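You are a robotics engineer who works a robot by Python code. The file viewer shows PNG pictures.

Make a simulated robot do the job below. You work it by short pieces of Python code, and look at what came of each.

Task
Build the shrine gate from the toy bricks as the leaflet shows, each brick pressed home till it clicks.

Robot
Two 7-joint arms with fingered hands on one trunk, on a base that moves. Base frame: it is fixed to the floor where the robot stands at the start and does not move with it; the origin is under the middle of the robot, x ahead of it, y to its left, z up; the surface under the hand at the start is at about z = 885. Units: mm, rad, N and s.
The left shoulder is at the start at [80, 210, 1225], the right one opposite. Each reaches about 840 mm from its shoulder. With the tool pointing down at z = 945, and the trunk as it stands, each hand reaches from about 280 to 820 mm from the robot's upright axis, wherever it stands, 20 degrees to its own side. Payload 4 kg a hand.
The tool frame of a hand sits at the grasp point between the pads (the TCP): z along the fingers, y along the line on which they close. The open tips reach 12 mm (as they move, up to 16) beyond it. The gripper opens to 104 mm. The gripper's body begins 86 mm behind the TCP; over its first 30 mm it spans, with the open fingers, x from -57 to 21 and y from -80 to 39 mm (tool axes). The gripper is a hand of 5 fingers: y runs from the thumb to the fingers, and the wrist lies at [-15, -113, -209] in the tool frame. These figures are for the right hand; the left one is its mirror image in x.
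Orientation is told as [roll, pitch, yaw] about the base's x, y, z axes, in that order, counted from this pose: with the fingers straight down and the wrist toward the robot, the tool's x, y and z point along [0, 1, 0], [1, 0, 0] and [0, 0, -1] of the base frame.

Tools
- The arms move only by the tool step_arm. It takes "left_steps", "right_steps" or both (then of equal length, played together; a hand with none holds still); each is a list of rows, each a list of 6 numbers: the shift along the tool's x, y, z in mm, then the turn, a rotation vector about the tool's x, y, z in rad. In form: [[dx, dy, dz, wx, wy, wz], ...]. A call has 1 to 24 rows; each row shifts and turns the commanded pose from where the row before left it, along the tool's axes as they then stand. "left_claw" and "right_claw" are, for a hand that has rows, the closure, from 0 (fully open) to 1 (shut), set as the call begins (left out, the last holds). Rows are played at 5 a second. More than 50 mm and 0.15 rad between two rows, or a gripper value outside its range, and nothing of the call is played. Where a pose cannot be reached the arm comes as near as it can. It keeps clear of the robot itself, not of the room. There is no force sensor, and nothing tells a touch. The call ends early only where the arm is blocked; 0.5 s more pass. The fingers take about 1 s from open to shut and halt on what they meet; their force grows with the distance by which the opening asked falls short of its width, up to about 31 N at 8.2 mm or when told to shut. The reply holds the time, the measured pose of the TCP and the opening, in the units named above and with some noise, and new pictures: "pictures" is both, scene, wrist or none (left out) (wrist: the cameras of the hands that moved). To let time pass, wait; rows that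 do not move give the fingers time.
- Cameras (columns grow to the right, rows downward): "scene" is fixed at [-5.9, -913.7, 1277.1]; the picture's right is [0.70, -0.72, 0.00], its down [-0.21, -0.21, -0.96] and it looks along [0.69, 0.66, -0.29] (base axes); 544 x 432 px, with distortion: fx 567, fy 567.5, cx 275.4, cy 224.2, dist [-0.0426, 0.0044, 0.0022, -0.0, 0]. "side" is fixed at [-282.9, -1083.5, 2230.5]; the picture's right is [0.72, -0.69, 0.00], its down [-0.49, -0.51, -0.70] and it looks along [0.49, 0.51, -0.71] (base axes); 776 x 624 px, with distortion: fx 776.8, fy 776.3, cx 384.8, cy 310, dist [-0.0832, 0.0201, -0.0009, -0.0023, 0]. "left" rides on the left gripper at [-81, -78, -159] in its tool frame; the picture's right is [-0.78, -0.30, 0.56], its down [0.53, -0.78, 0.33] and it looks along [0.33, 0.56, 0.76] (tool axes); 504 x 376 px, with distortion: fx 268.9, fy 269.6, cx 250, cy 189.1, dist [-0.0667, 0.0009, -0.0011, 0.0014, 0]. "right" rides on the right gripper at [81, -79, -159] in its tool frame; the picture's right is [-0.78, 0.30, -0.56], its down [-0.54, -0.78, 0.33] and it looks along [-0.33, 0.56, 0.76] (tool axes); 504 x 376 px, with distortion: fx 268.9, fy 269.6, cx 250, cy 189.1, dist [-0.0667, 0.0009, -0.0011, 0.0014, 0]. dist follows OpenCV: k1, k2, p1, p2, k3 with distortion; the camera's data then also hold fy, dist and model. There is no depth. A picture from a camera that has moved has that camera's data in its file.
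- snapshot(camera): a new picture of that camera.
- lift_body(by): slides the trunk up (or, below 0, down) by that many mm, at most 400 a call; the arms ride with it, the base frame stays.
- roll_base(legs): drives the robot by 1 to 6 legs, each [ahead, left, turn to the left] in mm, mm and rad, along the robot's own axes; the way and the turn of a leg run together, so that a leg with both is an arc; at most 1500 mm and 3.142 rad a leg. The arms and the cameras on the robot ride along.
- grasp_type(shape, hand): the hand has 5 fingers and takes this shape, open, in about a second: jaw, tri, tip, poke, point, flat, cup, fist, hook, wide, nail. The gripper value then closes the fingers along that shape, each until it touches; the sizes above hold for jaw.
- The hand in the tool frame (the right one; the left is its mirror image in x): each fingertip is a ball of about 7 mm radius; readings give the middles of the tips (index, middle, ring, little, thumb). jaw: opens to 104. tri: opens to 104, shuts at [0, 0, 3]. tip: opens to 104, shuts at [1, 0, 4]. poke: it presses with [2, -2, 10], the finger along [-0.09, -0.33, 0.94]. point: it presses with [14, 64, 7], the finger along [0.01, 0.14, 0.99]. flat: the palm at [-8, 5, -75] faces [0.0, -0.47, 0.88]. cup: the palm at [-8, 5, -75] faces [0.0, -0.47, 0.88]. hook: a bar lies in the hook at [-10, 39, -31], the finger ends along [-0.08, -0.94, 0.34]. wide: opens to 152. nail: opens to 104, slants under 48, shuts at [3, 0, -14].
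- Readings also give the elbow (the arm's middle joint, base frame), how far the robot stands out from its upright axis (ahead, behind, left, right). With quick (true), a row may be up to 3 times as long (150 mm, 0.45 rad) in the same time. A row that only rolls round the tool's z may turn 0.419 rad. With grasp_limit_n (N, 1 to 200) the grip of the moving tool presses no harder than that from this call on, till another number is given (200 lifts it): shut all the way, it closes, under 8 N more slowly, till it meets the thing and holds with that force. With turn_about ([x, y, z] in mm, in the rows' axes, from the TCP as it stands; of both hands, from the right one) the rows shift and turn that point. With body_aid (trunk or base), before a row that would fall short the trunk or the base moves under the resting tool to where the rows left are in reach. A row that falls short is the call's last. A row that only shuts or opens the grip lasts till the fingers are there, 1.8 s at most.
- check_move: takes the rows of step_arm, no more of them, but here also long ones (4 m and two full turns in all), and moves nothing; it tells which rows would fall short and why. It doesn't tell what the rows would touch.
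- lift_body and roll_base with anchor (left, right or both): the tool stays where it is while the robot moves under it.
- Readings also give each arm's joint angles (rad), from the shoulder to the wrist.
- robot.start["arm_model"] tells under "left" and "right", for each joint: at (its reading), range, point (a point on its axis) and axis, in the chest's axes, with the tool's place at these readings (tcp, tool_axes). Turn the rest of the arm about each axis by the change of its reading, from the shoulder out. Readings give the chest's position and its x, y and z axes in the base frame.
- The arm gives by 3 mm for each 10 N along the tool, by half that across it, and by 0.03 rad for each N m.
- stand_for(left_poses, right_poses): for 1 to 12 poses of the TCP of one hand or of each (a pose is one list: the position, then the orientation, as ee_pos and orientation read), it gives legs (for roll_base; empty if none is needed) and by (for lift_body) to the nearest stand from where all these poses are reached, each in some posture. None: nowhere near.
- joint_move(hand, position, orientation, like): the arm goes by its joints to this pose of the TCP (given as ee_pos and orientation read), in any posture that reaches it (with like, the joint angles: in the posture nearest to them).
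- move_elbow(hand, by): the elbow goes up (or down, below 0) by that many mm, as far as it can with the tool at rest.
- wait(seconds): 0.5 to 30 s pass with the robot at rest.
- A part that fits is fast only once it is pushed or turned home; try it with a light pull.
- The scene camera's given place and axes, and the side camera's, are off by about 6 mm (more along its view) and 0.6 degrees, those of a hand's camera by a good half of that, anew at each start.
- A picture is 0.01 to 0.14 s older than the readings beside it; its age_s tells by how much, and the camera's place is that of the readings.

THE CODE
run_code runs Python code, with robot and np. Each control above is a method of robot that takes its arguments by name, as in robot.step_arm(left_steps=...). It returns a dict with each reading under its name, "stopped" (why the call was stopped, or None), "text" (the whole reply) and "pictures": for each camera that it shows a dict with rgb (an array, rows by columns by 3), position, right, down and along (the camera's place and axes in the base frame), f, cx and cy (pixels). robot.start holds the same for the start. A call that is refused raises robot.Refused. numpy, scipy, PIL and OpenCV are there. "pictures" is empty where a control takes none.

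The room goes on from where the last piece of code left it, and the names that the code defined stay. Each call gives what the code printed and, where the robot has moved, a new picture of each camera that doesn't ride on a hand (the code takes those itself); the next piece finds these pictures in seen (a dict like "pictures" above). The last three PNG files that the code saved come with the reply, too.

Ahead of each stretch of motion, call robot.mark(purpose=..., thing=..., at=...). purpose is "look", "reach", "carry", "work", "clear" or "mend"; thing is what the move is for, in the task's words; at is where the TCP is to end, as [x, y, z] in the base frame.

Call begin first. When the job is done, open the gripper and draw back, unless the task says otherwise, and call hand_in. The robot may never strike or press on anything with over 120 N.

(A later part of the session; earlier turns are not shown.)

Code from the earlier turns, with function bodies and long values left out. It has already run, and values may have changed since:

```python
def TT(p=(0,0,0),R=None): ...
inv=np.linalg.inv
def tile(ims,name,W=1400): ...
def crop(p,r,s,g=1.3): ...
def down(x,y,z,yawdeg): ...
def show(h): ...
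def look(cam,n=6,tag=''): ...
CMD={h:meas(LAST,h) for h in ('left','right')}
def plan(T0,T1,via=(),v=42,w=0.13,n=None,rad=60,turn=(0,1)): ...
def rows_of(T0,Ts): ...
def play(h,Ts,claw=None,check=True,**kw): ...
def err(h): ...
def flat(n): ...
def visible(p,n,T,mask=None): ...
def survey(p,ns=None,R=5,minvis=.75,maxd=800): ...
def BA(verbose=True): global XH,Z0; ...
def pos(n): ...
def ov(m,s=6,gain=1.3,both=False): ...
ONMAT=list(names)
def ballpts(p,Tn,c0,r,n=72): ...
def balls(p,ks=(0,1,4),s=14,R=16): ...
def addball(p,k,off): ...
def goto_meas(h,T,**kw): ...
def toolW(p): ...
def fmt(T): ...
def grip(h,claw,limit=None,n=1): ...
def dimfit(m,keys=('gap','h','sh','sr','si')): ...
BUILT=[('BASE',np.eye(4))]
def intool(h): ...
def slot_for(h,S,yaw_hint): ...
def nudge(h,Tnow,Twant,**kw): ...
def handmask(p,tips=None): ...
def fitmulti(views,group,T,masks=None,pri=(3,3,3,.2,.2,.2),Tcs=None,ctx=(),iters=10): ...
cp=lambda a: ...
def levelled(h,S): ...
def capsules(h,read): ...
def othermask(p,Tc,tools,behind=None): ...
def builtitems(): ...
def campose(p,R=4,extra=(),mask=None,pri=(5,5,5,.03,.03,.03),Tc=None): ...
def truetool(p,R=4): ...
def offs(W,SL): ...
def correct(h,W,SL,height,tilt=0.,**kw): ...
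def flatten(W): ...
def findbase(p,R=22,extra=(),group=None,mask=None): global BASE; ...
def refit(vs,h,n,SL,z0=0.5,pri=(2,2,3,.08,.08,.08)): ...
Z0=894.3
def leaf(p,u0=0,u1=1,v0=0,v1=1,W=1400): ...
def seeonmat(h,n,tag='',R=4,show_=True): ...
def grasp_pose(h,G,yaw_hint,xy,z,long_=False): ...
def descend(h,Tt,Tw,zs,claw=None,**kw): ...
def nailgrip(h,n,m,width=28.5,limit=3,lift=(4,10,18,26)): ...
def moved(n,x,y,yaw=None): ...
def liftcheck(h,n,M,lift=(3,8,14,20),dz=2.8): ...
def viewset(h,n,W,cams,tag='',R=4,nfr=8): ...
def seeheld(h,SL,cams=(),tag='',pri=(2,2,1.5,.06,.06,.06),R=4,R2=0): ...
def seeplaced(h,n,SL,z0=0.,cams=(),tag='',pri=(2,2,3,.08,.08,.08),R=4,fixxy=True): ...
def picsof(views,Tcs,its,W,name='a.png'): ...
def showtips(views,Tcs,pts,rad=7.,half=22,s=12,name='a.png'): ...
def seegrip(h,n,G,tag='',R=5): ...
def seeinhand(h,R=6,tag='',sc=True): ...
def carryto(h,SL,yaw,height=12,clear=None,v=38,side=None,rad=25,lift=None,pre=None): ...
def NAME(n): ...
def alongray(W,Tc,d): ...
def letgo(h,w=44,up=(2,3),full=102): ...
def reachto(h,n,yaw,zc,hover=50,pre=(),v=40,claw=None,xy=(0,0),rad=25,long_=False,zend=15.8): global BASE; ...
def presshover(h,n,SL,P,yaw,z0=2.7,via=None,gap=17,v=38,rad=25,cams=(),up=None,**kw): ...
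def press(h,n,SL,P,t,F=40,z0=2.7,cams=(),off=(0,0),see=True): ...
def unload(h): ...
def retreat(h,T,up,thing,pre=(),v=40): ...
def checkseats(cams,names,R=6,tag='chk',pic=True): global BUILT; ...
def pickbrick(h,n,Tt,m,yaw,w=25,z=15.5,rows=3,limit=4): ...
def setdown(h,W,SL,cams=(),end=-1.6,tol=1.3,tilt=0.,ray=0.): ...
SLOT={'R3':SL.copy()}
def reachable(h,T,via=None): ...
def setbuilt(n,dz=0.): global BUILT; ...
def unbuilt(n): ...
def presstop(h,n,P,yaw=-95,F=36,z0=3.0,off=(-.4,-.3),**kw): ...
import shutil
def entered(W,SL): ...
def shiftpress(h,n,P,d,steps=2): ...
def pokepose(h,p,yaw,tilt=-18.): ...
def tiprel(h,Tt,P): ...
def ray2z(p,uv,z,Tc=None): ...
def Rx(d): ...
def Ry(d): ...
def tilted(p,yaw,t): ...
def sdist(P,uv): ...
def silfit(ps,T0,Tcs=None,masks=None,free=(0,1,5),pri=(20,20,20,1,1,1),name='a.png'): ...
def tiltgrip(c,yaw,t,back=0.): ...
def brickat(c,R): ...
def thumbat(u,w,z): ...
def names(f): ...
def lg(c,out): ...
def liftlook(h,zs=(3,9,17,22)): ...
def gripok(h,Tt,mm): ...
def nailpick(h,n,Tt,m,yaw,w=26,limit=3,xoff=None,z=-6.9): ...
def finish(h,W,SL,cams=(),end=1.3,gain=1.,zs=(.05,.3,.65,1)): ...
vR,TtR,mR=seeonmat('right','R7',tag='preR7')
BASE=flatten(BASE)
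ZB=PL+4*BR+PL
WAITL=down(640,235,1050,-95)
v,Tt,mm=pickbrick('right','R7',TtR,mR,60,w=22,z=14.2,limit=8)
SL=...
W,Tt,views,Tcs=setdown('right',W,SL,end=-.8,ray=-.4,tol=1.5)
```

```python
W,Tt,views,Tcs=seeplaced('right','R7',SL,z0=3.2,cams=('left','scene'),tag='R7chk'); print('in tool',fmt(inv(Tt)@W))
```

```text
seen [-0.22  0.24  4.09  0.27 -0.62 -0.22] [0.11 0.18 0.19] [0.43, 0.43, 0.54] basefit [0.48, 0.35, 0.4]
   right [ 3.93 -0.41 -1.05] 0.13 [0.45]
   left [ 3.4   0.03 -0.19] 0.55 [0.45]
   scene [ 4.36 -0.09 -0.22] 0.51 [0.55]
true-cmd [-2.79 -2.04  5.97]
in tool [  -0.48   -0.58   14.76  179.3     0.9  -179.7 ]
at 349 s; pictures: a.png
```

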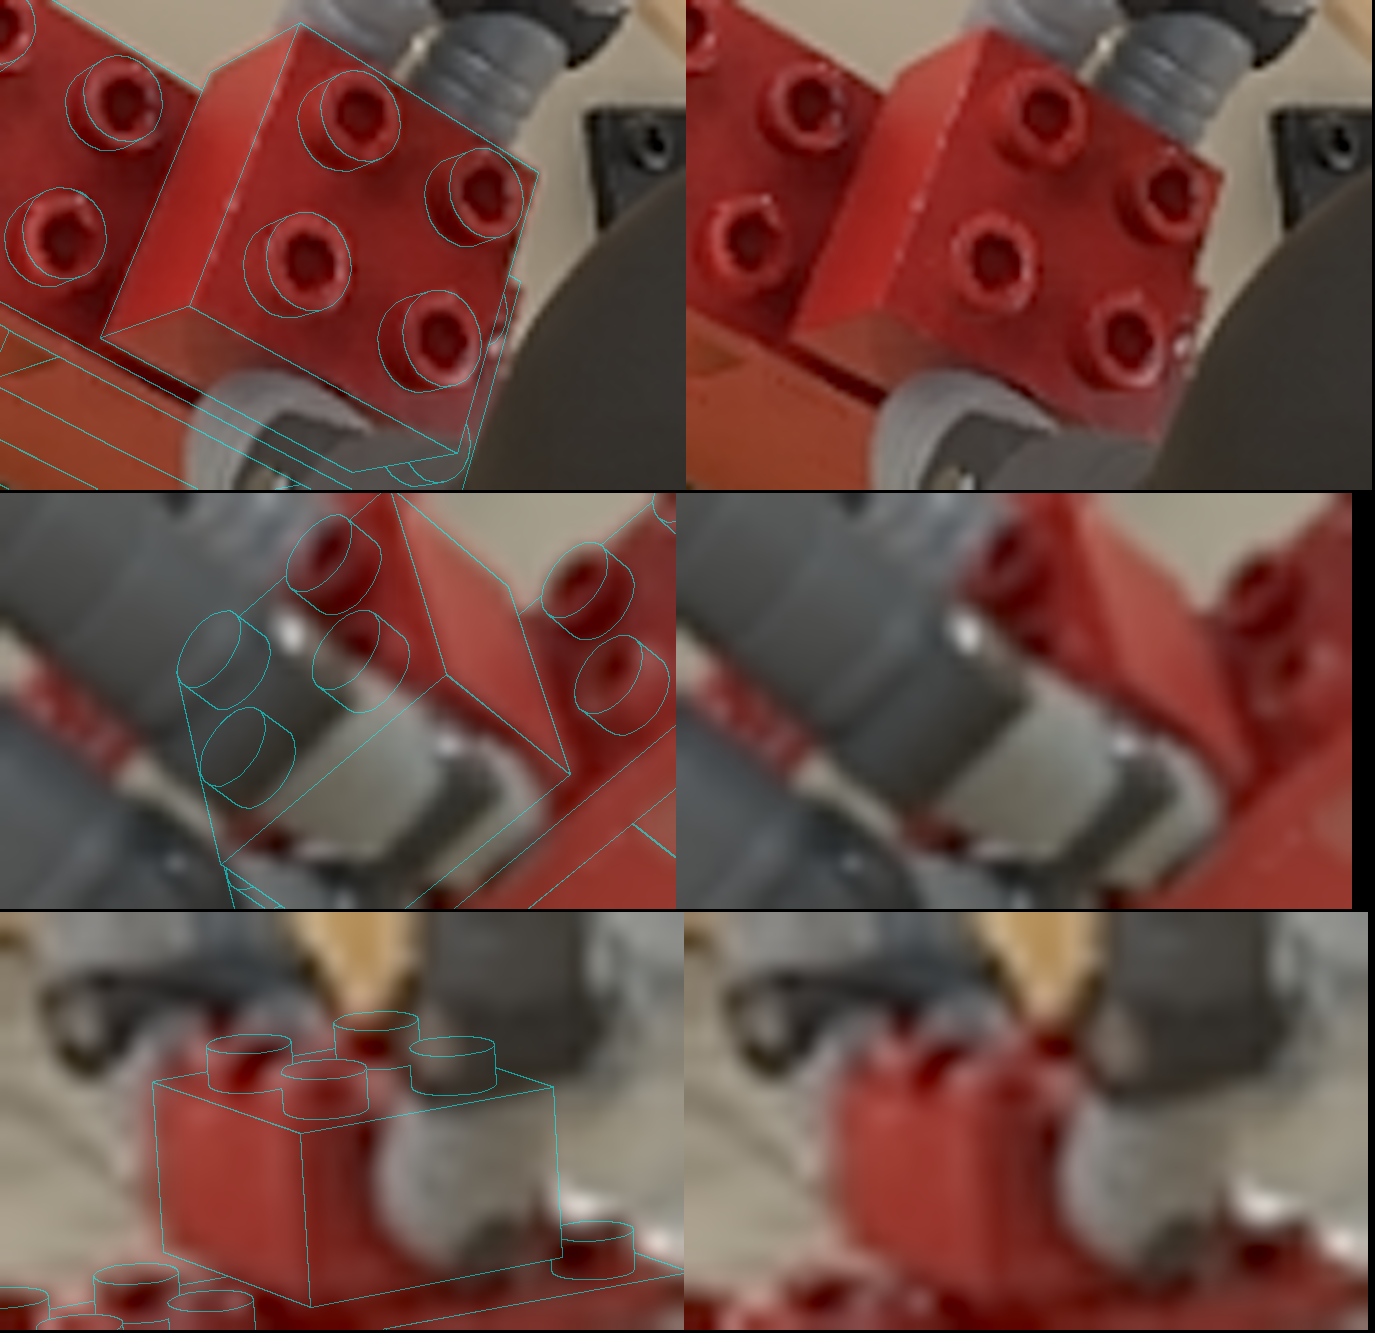

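```python
letgo('right',up=(3,4.5)); setbuilt('R7',3.8)
C=CMD['right']; T=grasp_pose('right',flat('Y'),-10,(0,0),Z0+50); T[:3,3]-=[-1,.5,1.3]
robot.mark(purpose='reach',thing='yellow brick',at=[float(T[0,3]),float(T[1,3]),909.])
Ts=plan(C,T,via=[[C[0,3],C[1,3],1052],[T[0,3]+25,T[1,3]+35,975]],rad=22,v=44,turn=(.1,.95))
print(robot.check_move(right_steps=rows_of(C,Ts))['text'][:300])
r=play('right',Ts); show('right'); print(r['right_elbow'])
vR,TtR,mR=seeonmat('right','Y',tag='preY'); BASE=flatten(BASE); tile([ov(mR,8,both=True),crop(vR,[0,0,504,376],2)],'b.png')
vl=look('left',tag='R7rel'); findbase(vl,R=8); unbuilt('R7')
W,_,views,Tcs=seeplaced('left','R7',SLOT['R7'],z0=3.8,cams=('scene',),tag='R7rel'); setbuilt('R7',3.8)
```

```text
right [661.2, 24.8, 1001.5] [ 0.23  0.11 84.34] w 40.1 t 349.6
every row is in reach
right fingertips at the last pose, as now bent (base frame): [[381.0, -445.0, 940.0], [378.0, -462.0, 941.0], [342.0, -473.0, 1008.0], [339.0, -484.0, 1013.0], [325.0, -444.0, 941.0]]
right [352.2, -449.2, 943.7] [  0.06   0.17 -10.49] w 45.2 t 353.5
[-11.0, -364.7, 1001.7]
Y [ 353.29 -449.32  895.02   -0.03   -0.05  -10.37] 0.45 in tool [   1.05    0.59   50.6  -179.92    0.19   89.91] true-cmd [-1.9  -0.02  1.88] [('R8', 1.5), ('Y', 2.3)]
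BASE [613.39  27.82 894.4    0.32   0.01  -5.58] 0.37
seen [ 0.69 -0.53  3.09 -1.21 -2.42  0.36] [0.26 0.35 0.17] [0.57, 0.47] basefit [0.35, 0.84]
   left [ 3.2  -0.3  -0.78] 0.24 [0.58]
   scene [ 3.74 -0.14 -0.13] 0.27 [0.47]
true-cmd [ 0.94  1.39 -0.95]
at 353 s; pictures: scene, side, b.png, a.png
```

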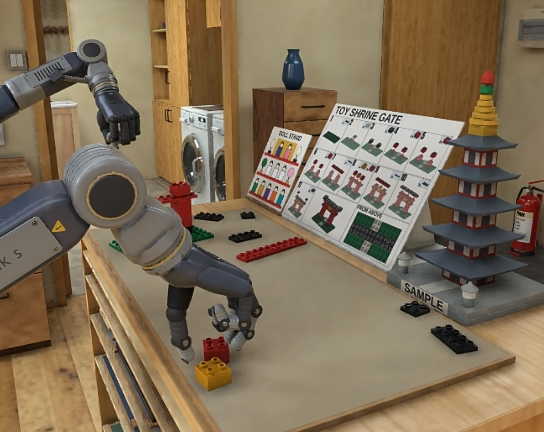

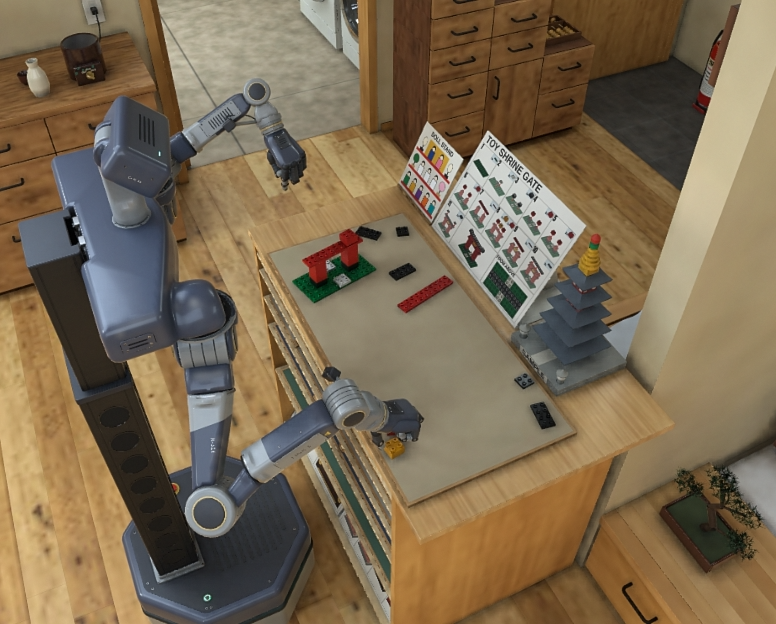

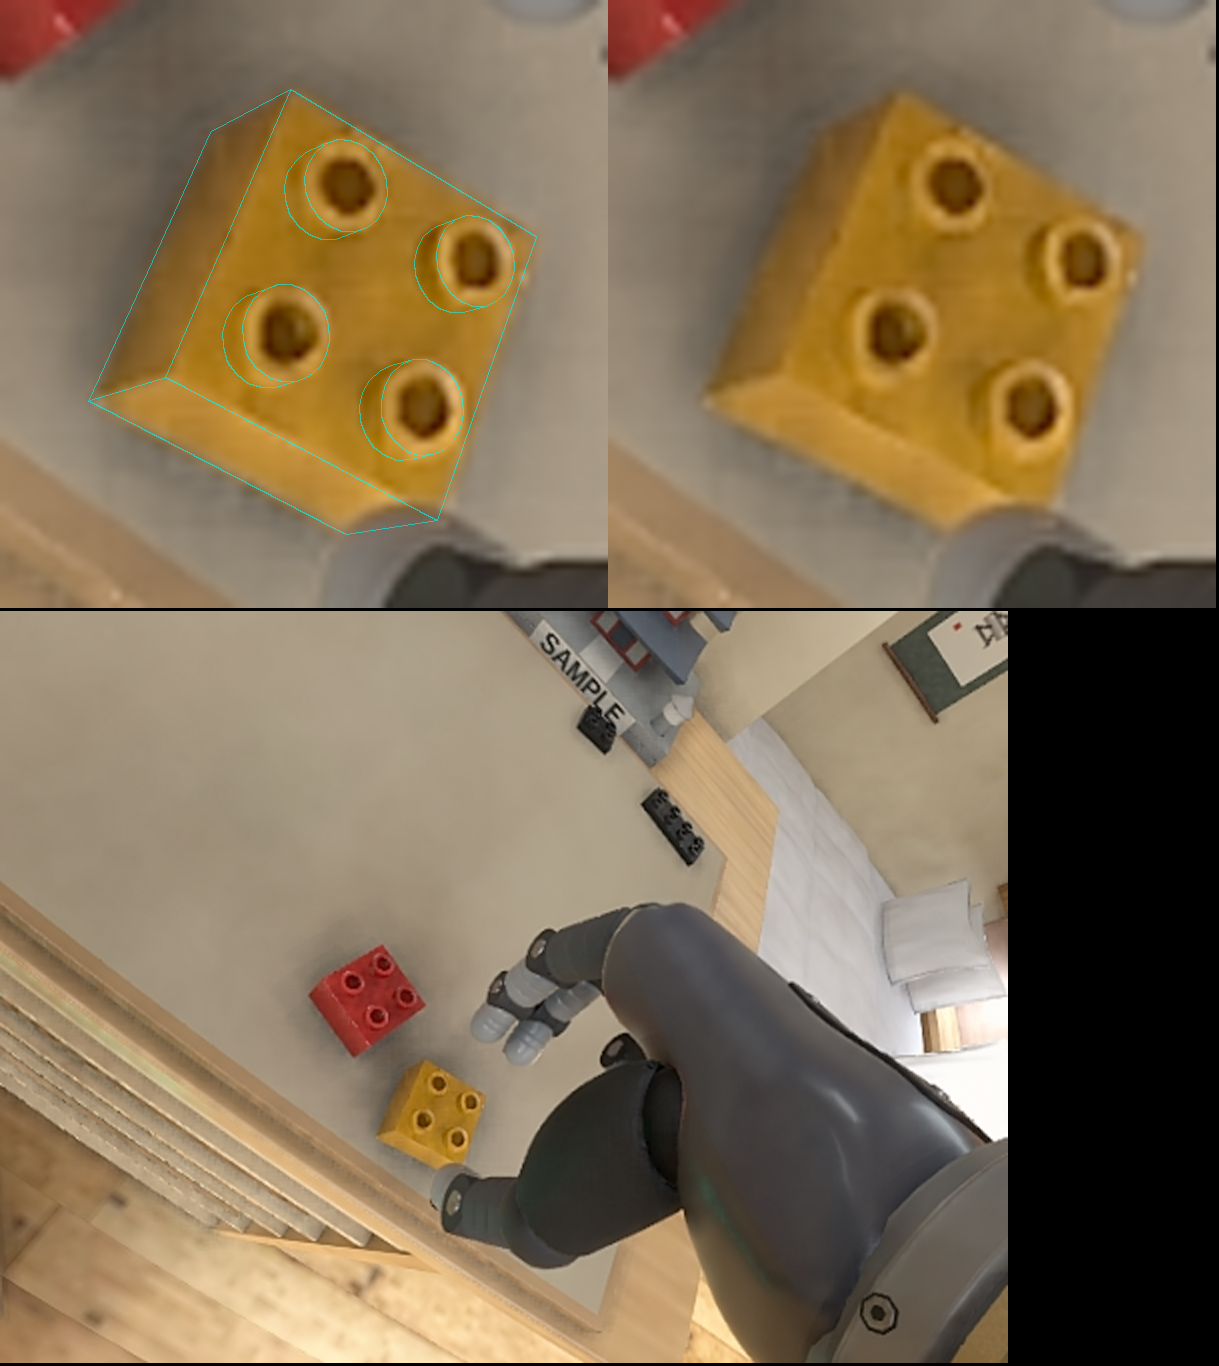

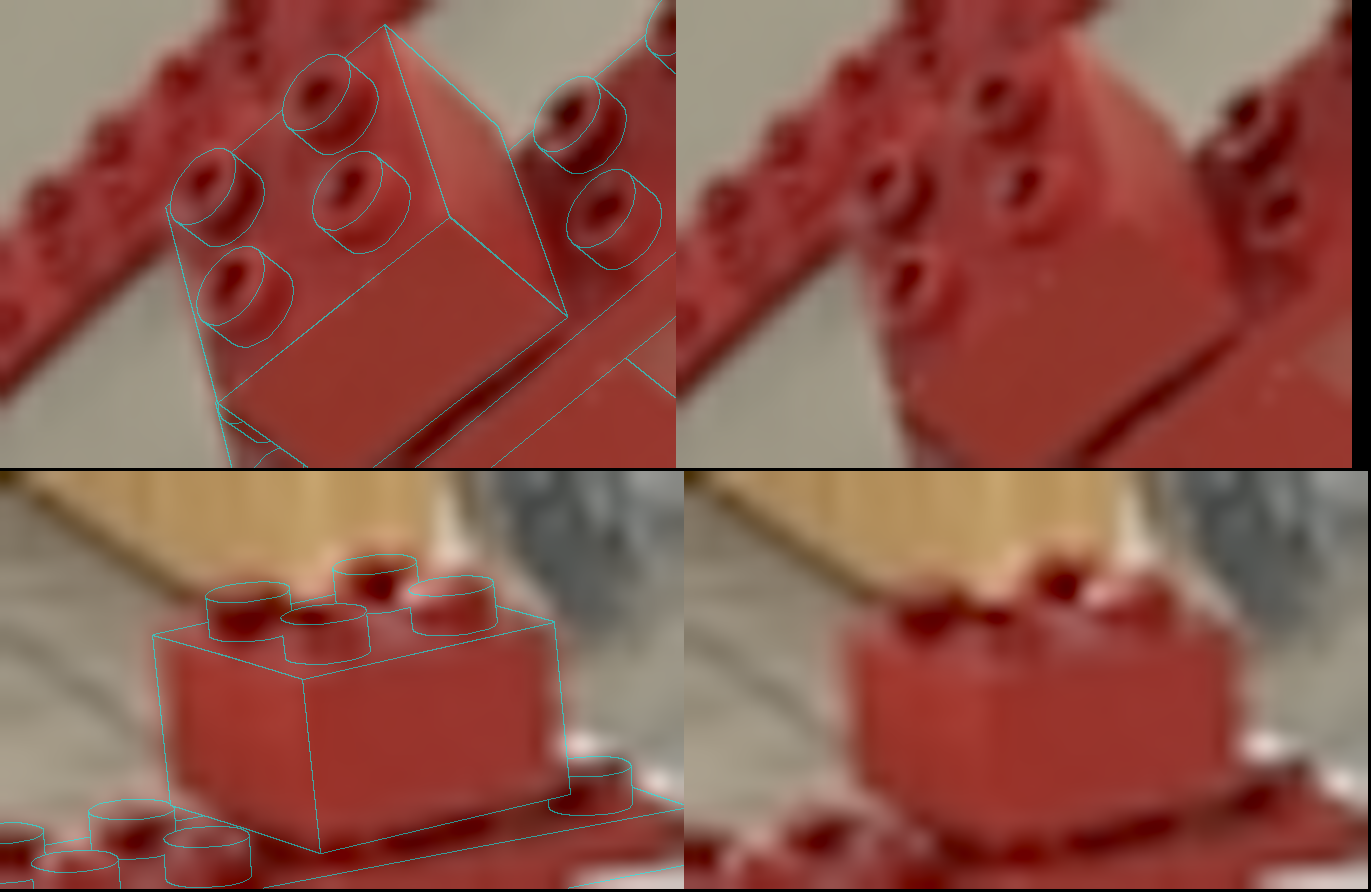

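```python
v,Tt,mm=pickbrick('right','Y',TtR,mR,-10,w=22,z=14.0,limit=8)
if gripok('right',Tt,mm) and liftlook('right',zs=(3,10,22,31,34)):
    shutil.copy('a.png','b.png')
    SL=carryto('right',TT([0,0,ZB]),83,height=11,clear=1024,lift=947,pre=[[440,-400,948],[570,-220,950],[602,-80,1018]],v=40,rad=30)
    W,Tt,views,Tcs=seeheld('right',SL,cams=('left','scene'),tag='Yh',R2=6)
```

```text
right [354.4, -447.8, 908.2] [ -0.06  -0.17 -10.49] w 45.2 t 355.1
right [354.5, -447.8, 908.3] [ -0.06  -0.17 -10.49] w 28.1 t 356.8
  tips [[7.9, 20.3, 4.1], [-9.2, 21.7, 3.7]] [0.2, -21.7, 3.5] err [-1.08  1.56  1.16 -0.17 -0.    0.01]
held [  -1.02   -0.37   13.54 -179.91    0.06   90.07] 0.52 [0.28 0.28 0.36] moved [ 0.31  0.36  0.63  0.05 -0.27 -0.13]
grip span 42.7 ok
right [354.0, -448.0, 941.6] [  0.06  -0.17 -10.49] w 27.0 t 358.2
[[9.3, 20.2, 4.3], [-7.9, 21.5, 3.5]] [0.0, -22.2, 3.0]
held [  -1.38   -0.42   14.85 -179.81   -0.32   89.32] 0.43 [0.19 0.17 0.28]
change [-0.36 -0.05  1.31  0.1  -0.38 -0.75] ok
right [614.6, 28.2, 1009.4] [ 0.06  0.   83.48] w 26.4 t 362.5
  meas-cmd [ 0.14  1.01  0.24  0.01  0.06 -0.27]
[[9.3, 20.2, 4.3], [-9.1, 21.3, 3.9]] [1.4, -20.7, 3.3] [393.7, -270.9, 1125.5]
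predicted [ 2.34  0.27 11.15  0.2   0.2  -0.01] basefit [0.47, 0.37, 0.47]
seen [ 2.64  0.31 10.57  0.27 -0.8  -2.35] [0.2  0.12 0.24] [0.46, 0.37, 0.84] in tool [ -1.68  -0.38  15.42 179.17  -0.24  91.67]
true-cmd [-0.05  1.11  1.45]
at 363 s; pictures: scene, side, b.png, a.png
```

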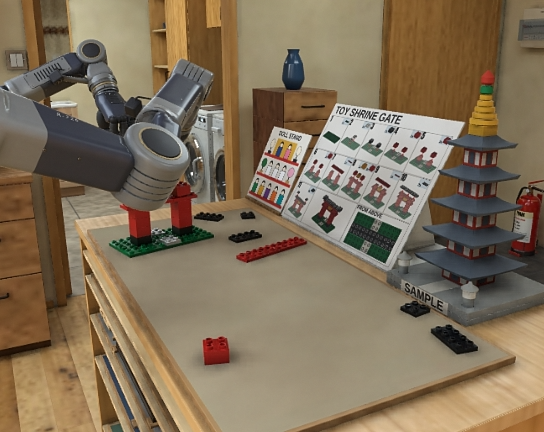

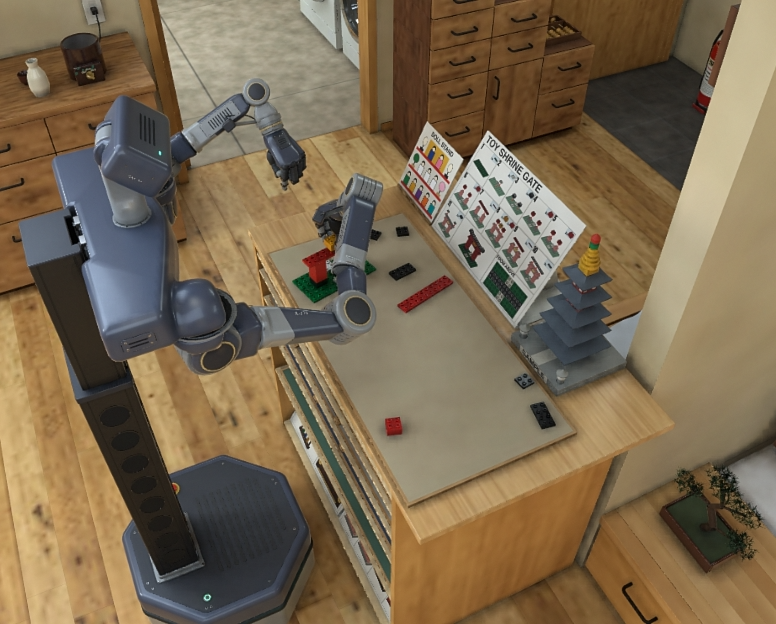

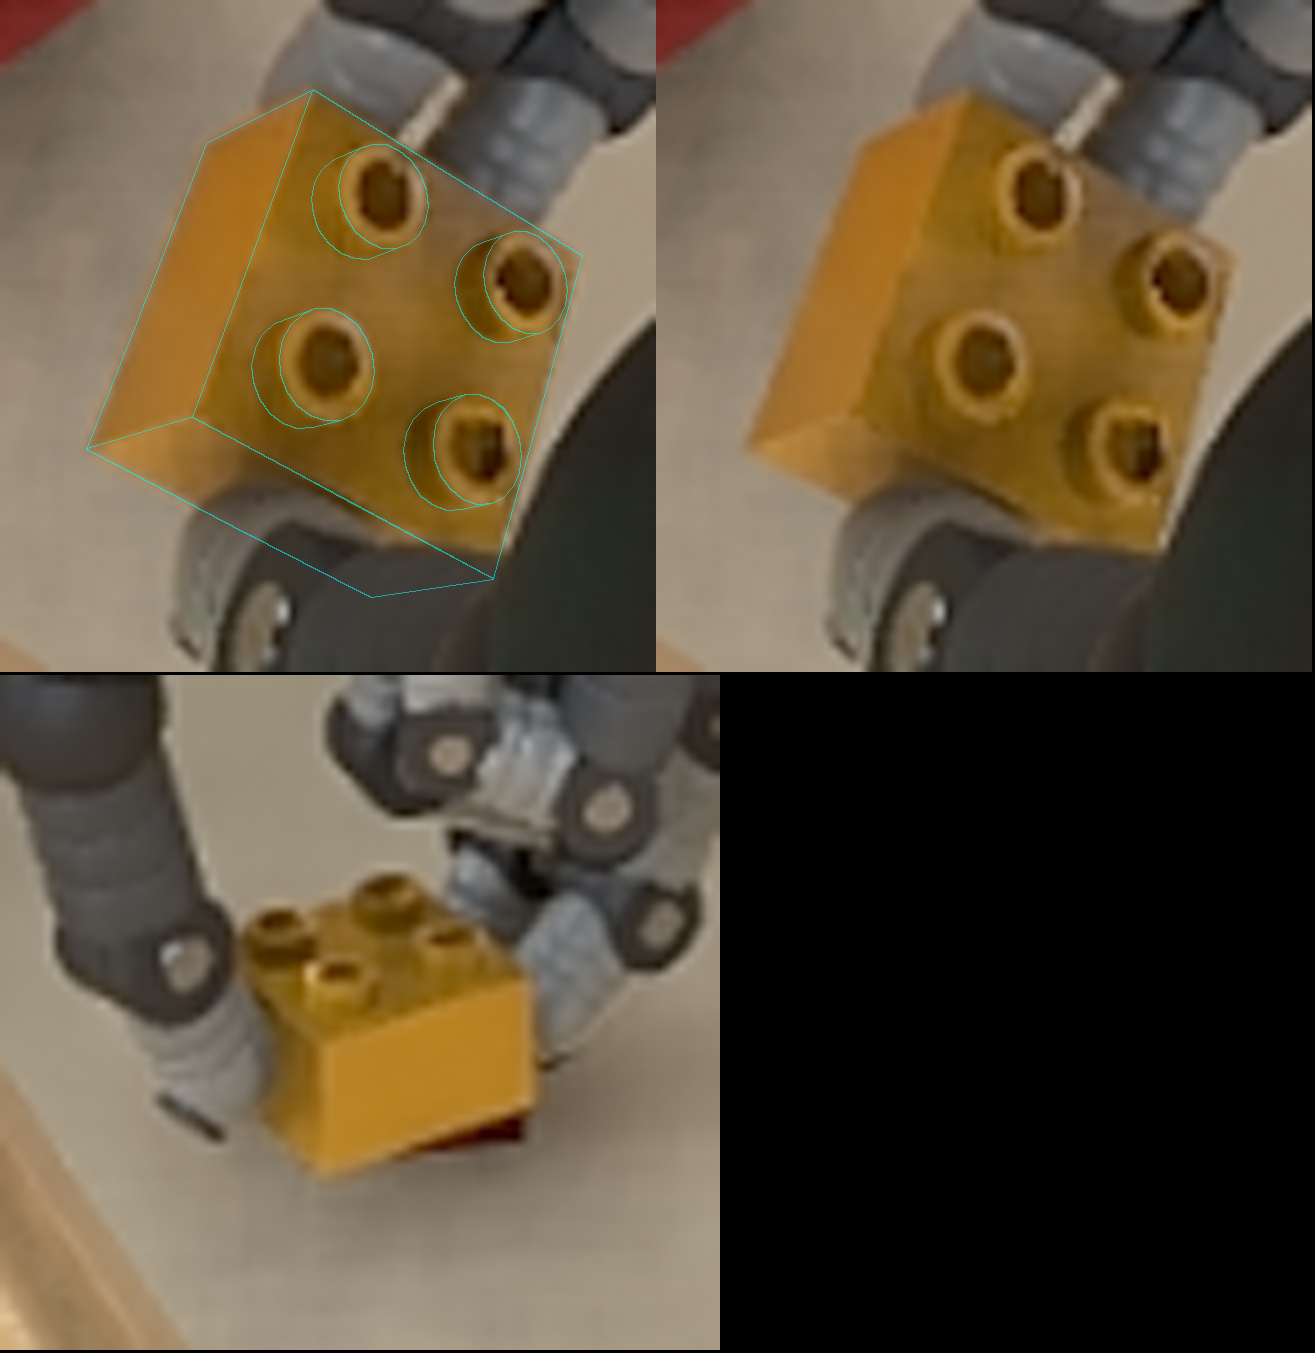

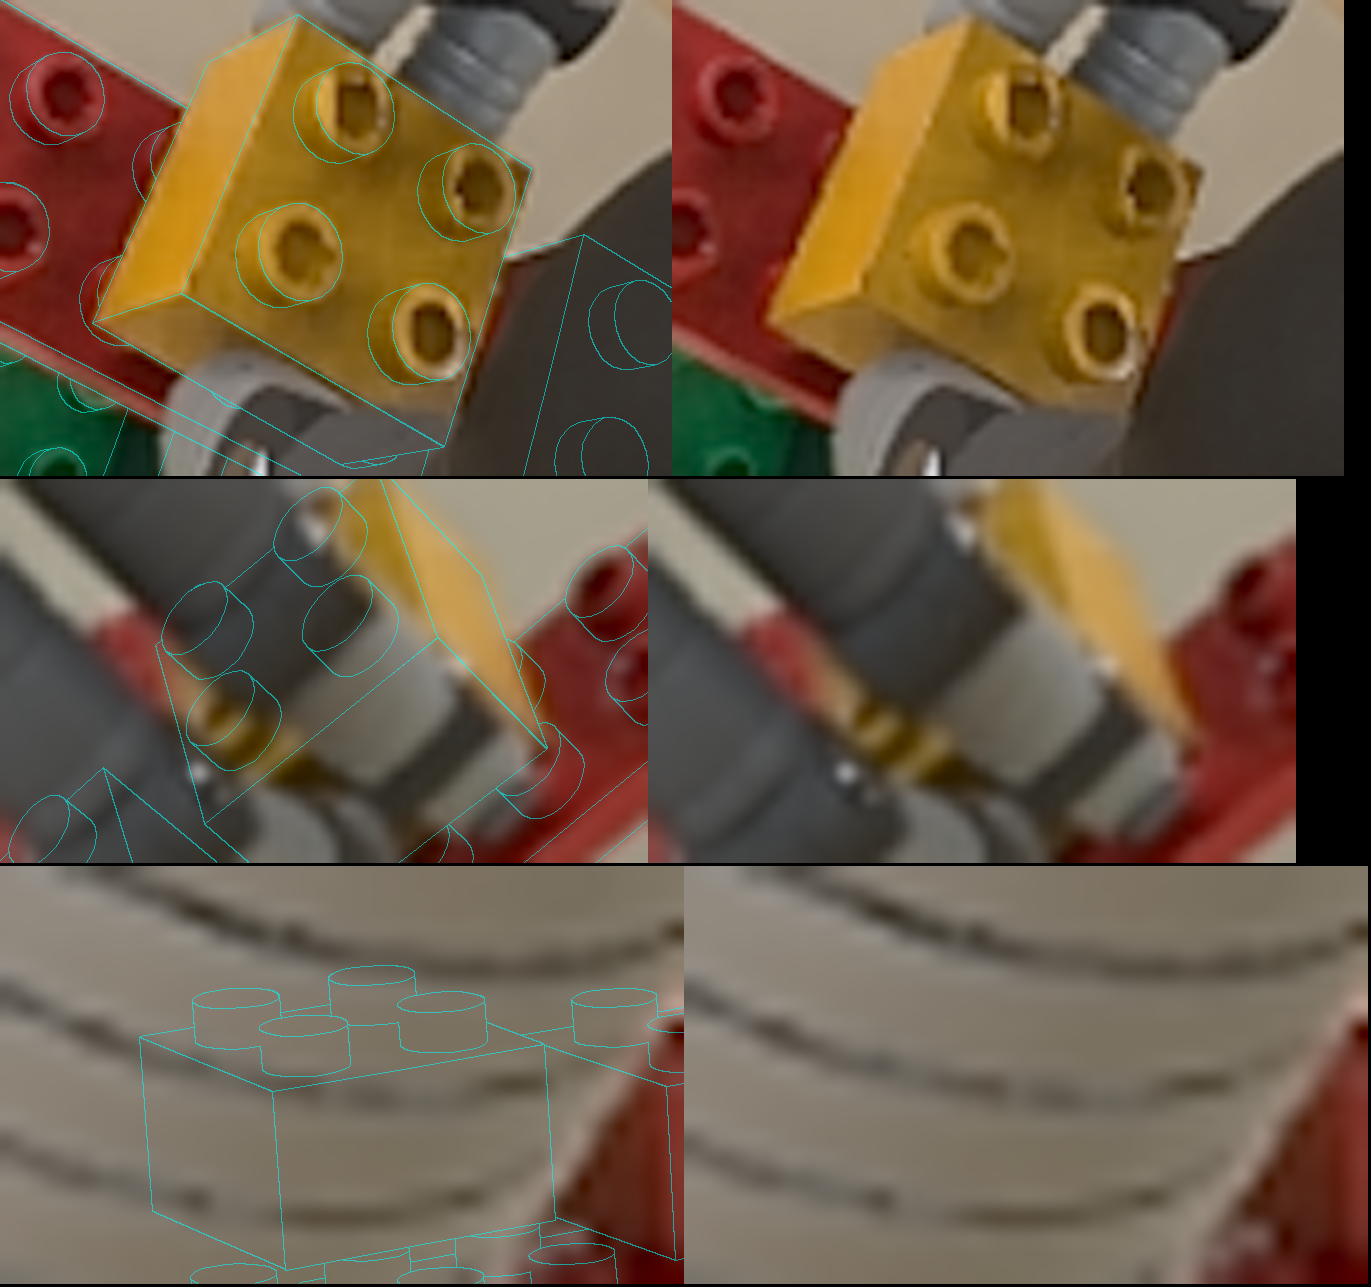

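```python
import inspect
print(fmt(BASE)); print(fmt(SL)); print(fmt(W))
print(list(BUILT.keys()) if hasattr(BUILT,'keys') else BUILT)
print(ONMAT)
print({k:fmt(v) for k,v in CMD.items()})
```

```text
[613.39  27.82 895.02   0.     0.    -5.58]
[ 0.   0.  89.6  0.   0.  90. ]
[616.05  27.88 995.19  -0.8   -0.27  82.07]
[('BASE', array([[1., 0., 0., 0.],
       [0., 1., 0., 0.],
       [0., 0., 1., 0.],
       [0., 0., 0., 1.]])), ('G1', array([[ 1. ,  0. ,  0. ,  0. ],
       [ 0. ,  1. ,  0. , 32. ],
       [ 0. ,  0. ,  1. ,  6.4],
       [ 0. ,  0. ,  0. ,  1. ]])), ('G2', array([[  1. ,   0. ,   0. ,   0. ],
       [  0. ,   1. ,   0. , -32. ],
       [  0. ,   0. ,   1. ,   6.4],
       [  0. ,   0. ,   0. ,   1. ]])), ('B1', array([[ 1. ,  0. ,  0. , 48. ],
       [ 0. ,  1. ,  0. ,  0. ],
       [ 0. ,  0. ,  1. ,  6.4],
       [ 0. ,  0. ,  0. ,  1. ]])), ('B2', array([[  1. ,   0. ,   0. , -48. ],
       [  0. ,   1. ,   0. ,   0. ],
       [  0. ,   0. ,   1. ,   6.4],
       [  0. ,   0. ,   0. ,   1. ]])), ('R1', array([[  1. ,   0. ,   0. , -48. ],
       [  0. ,   1. ,   0. ,   0. ],
       [  0. ,   0. ,   1. ,  25.6],
       [  0. ,   0. ,   0. ,   1. ]])), ('R3', array([[ 1. ,  0. ,  0. , 48. ],
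       [ 0. ,  1. ,  0. ,  0. ],
       [ 0. ,  0. ,  1. , 25.6],
       [ 0. ,  0. ,  0. ,  1. ]])), ('R5', array([[ -0. ,   1. ,   0. , -48. ],
       [ -1. ,  -0. ,   0. ,   0. ],
       [  0. ,   0. ,   1. ,  44.8],
       [  0. ,   0. ,   0. ,   1. ]])), ('R2', array([[ 1. ,  0. ,  0. , 48. ],
       [ 0. ,  1. ,  0. ,  0. ],
       [ 0. ,  0. ,  1. , 44.8],
       [ 0. ,  0. ,  0. ,  1. ]])), ('R6', array([[  1.,   0.,   0., -48.],
       [  0.,   1.,   0.,   0.],
       [  0.,   0.,   1.,  64.],
       [  0.,   0.,   0.,   1.]])), ('R4', array([[ 1.,  0.,  0., 48.],
       [ 0.,  1.,  0.,  0.],
       [ 0.,  0.,  1., 64.],
       [ 0.,  0.,  0.,  1.]])), ('L2', array([[-1. , -0. ,  0. ,  0. ],
       [ 0. , -1. ,  0. ,  0. ],
       [ 0. ,  0. ,  1. , 83.2],
       [ 0. ,  0. ,  0. ,  1. ]])), ('R7', array([[ 1. ,  0. ,  0. , 48. ],
       [ 0. ,  1. ,  0. ,  0. ],
       [ 0. ,  0. ,  1. , 93.4],
       [ 0. ,  0. ,  0. ,  1. ]]))]
['R8', 'L1', 'K4a', 'K4b', 'K4c', 'K2a', 'K2b']
{'left': array([ 640.,  235., 1050.,  180.,    0.,   -5.]), 'right': array([ 614.46,   27.19, 1009.16,  180.  ,   -0.  ,  173.75])}
at 363 s; pictures: none, as the robot has not moved
```

```python
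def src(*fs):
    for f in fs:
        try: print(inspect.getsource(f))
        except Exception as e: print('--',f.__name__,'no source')
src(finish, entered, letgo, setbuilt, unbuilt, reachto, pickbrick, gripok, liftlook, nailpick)
```

```text
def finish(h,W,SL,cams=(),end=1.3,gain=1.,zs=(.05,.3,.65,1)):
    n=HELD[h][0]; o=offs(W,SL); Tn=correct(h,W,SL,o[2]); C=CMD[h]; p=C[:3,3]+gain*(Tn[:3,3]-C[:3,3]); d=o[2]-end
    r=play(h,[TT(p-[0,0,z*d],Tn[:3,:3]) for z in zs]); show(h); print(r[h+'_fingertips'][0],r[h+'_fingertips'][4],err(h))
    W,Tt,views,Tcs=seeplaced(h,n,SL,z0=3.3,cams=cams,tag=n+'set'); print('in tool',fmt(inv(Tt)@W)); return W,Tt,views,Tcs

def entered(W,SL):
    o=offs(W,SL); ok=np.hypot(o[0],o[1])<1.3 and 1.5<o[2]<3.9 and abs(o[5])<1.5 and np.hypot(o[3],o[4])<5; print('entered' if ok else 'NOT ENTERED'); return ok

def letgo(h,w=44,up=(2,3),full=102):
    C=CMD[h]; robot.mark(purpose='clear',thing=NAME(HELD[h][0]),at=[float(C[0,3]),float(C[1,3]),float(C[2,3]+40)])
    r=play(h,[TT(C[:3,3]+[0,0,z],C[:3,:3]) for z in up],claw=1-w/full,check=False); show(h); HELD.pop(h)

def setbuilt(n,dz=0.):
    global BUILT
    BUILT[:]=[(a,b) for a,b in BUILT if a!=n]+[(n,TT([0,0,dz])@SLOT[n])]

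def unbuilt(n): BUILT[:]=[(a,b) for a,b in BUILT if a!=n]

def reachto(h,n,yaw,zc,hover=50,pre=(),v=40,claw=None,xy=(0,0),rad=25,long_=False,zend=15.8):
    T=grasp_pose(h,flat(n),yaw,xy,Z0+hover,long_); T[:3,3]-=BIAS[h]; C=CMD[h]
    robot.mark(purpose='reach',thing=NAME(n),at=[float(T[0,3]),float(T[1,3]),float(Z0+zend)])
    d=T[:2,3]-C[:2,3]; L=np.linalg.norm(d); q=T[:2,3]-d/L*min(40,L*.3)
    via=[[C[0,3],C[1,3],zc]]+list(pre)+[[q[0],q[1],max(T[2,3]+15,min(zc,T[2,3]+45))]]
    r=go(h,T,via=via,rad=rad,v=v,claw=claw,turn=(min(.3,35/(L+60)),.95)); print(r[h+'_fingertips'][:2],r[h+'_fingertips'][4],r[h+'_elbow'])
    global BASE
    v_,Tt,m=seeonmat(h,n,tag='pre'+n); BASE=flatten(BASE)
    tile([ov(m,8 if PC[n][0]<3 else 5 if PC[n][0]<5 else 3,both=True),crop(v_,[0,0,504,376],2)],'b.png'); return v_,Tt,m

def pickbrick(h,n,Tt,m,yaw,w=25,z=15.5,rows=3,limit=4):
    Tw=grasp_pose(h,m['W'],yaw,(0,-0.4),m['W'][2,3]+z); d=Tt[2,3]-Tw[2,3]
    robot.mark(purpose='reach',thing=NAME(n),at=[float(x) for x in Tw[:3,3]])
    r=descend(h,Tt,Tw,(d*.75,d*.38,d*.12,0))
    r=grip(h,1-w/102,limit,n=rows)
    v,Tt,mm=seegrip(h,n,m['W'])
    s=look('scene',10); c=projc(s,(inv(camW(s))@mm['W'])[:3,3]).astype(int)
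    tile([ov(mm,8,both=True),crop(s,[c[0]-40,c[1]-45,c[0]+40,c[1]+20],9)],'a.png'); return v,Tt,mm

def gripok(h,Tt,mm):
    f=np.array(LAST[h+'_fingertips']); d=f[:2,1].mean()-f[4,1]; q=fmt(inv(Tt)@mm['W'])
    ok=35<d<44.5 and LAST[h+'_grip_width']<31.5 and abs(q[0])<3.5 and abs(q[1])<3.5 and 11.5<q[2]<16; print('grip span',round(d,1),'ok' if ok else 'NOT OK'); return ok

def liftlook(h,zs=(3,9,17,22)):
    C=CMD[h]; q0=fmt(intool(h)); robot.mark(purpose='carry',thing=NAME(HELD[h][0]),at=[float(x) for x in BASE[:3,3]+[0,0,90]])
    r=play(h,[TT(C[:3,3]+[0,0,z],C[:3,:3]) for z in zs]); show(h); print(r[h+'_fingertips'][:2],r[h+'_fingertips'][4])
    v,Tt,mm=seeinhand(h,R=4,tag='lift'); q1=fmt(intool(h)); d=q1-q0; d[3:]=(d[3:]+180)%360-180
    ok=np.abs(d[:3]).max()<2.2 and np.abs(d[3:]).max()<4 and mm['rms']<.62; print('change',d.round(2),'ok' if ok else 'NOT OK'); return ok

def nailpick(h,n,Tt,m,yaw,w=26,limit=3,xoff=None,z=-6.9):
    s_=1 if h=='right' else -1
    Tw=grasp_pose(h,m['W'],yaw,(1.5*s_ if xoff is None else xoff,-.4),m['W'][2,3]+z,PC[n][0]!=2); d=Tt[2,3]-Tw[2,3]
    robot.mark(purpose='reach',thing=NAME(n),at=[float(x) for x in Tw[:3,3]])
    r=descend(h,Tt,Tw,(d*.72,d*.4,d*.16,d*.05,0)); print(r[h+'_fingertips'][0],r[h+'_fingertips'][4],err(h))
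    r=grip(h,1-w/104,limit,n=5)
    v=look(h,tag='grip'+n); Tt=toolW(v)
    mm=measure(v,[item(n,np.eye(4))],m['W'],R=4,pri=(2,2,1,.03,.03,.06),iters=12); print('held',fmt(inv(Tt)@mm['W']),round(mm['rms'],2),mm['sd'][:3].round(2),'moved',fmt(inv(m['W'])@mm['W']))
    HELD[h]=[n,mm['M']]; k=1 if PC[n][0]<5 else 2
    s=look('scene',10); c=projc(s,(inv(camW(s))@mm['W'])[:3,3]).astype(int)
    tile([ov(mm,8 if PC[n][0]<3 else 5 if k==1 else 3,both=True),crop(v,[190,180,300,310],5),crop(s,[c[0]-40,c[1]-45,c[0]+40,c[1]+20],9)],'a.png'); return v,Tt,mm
at 363 s; pictures: none, as the robot has not moved
```

```python
print(offs(W,SL))
W,Tt,views,Tcs=setdown('right',W,SL,cams=('left',),end=-.8)
SLOT['Y']=SL.copy(); ok=entered(W,SL)
```

```text
[ 2.64  0.31 10.57  0.27 -0.8  -2.35]
right [611.7, 27.0, 1005.1] [ 0.11  0.11 85.77] w 26.7 t 363.3
predicted [-0.54 -1.09  6.49  0.43 -0.65 -0.13] basefit [0.49, 0.39]
seen [-0.69 -1.27  6.67  0.21 -0.51 -0.2 ] [0.18 0.12 0.23] [0.44, 0.4] in tool [ -1.53  -0.55  15.24 179.31  -0.47  91.74]
true-cmd [-0.71  0.03  2.35]
NOT SET
NOT ENTERED
at 363 s; pictures: scene, side, a.png
```

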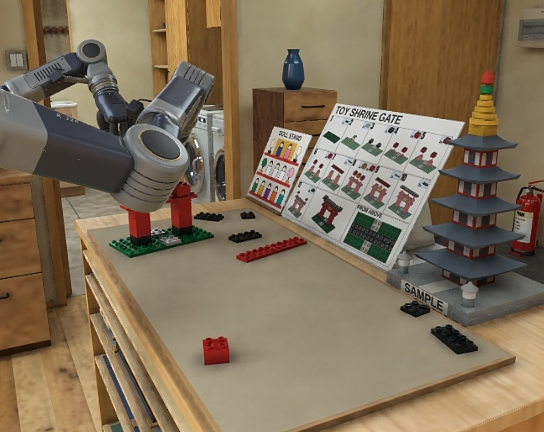

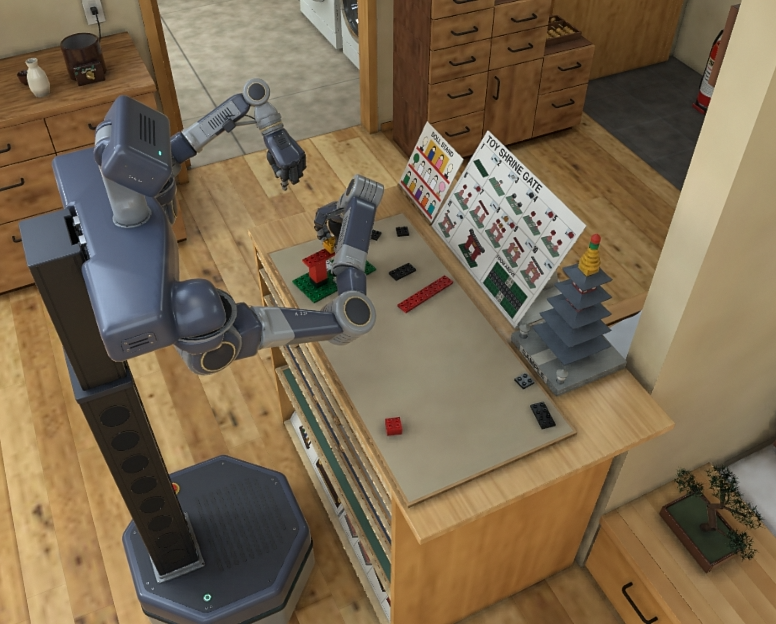

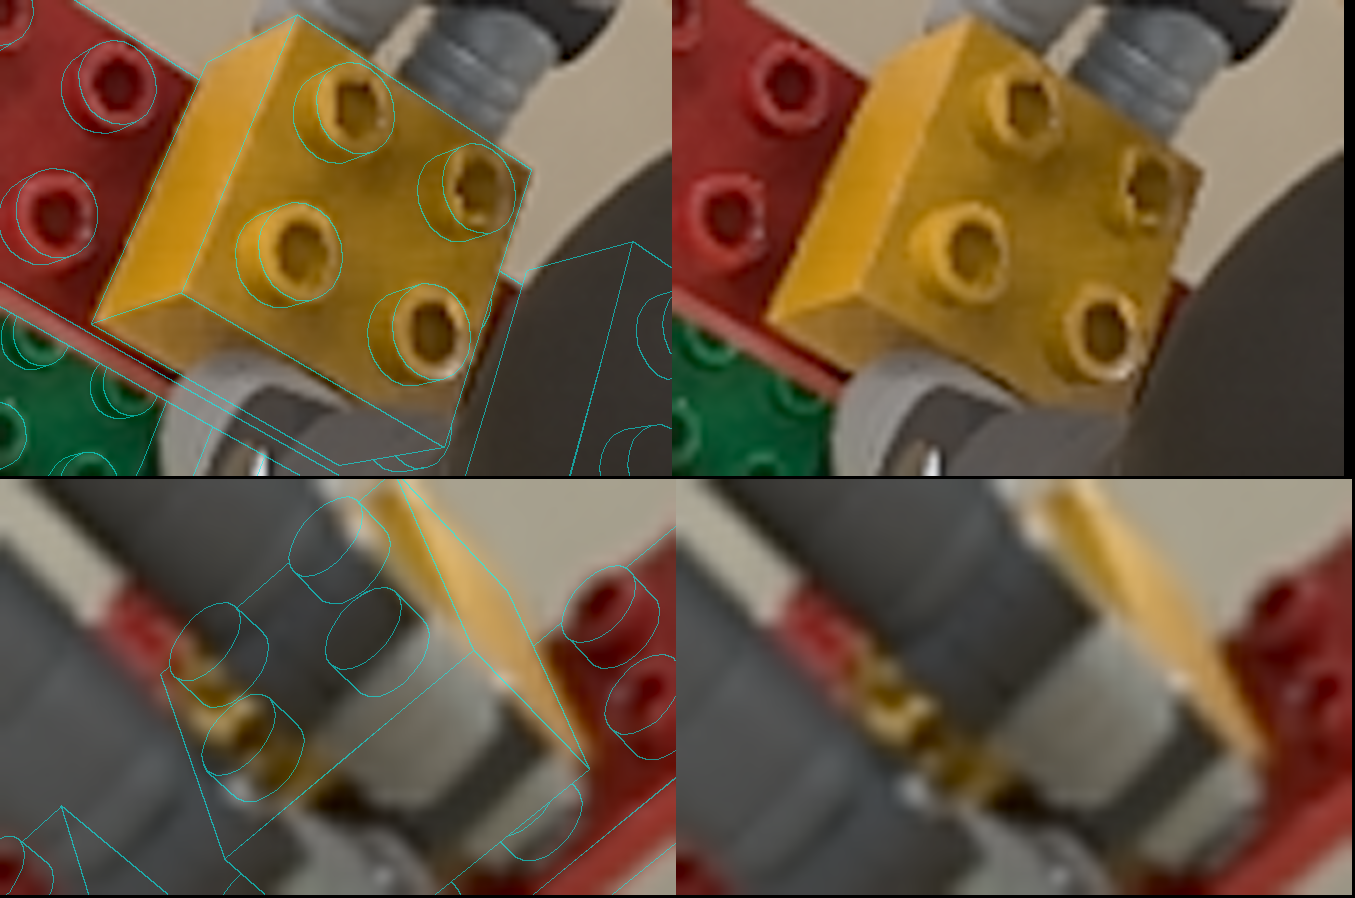

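```python
W,Tt,views,Tcs=finish('right',W,SL,cams=('left',),end=-.4,gain=.8,zs=(.08,.3,.55,.8,1))
ok=entered(W,SL)
```

```text
right [611.3, 28.3, 999.3] [ 0.   -0.23 86.34] w 28.0 t 364.5
[9.3, 20.2, 4.3] [0.4, -22.3, 3.2] [-1.18  0.27  2.18  0.23 -0.01  0.05]
seen [-0.53 -0.41  4.89  0.93 -0.67  1.32] [0.2  0.13 0.24] [0.44, 0.47] basefit [0.52, 0.38]
   right [ 3.85  0.53 -0.59] 0.15 [0.47]
   left [2.44 0.03 0.01] 0.65 [0.51]
true-cmd [-1.34  0.02  6.1 ]
in tool [ -1.73  -0.71  13.7  179.27  -0.07  90.68]
NOT ENTERED
at 364 s; pictures: scene, side, a.png
```

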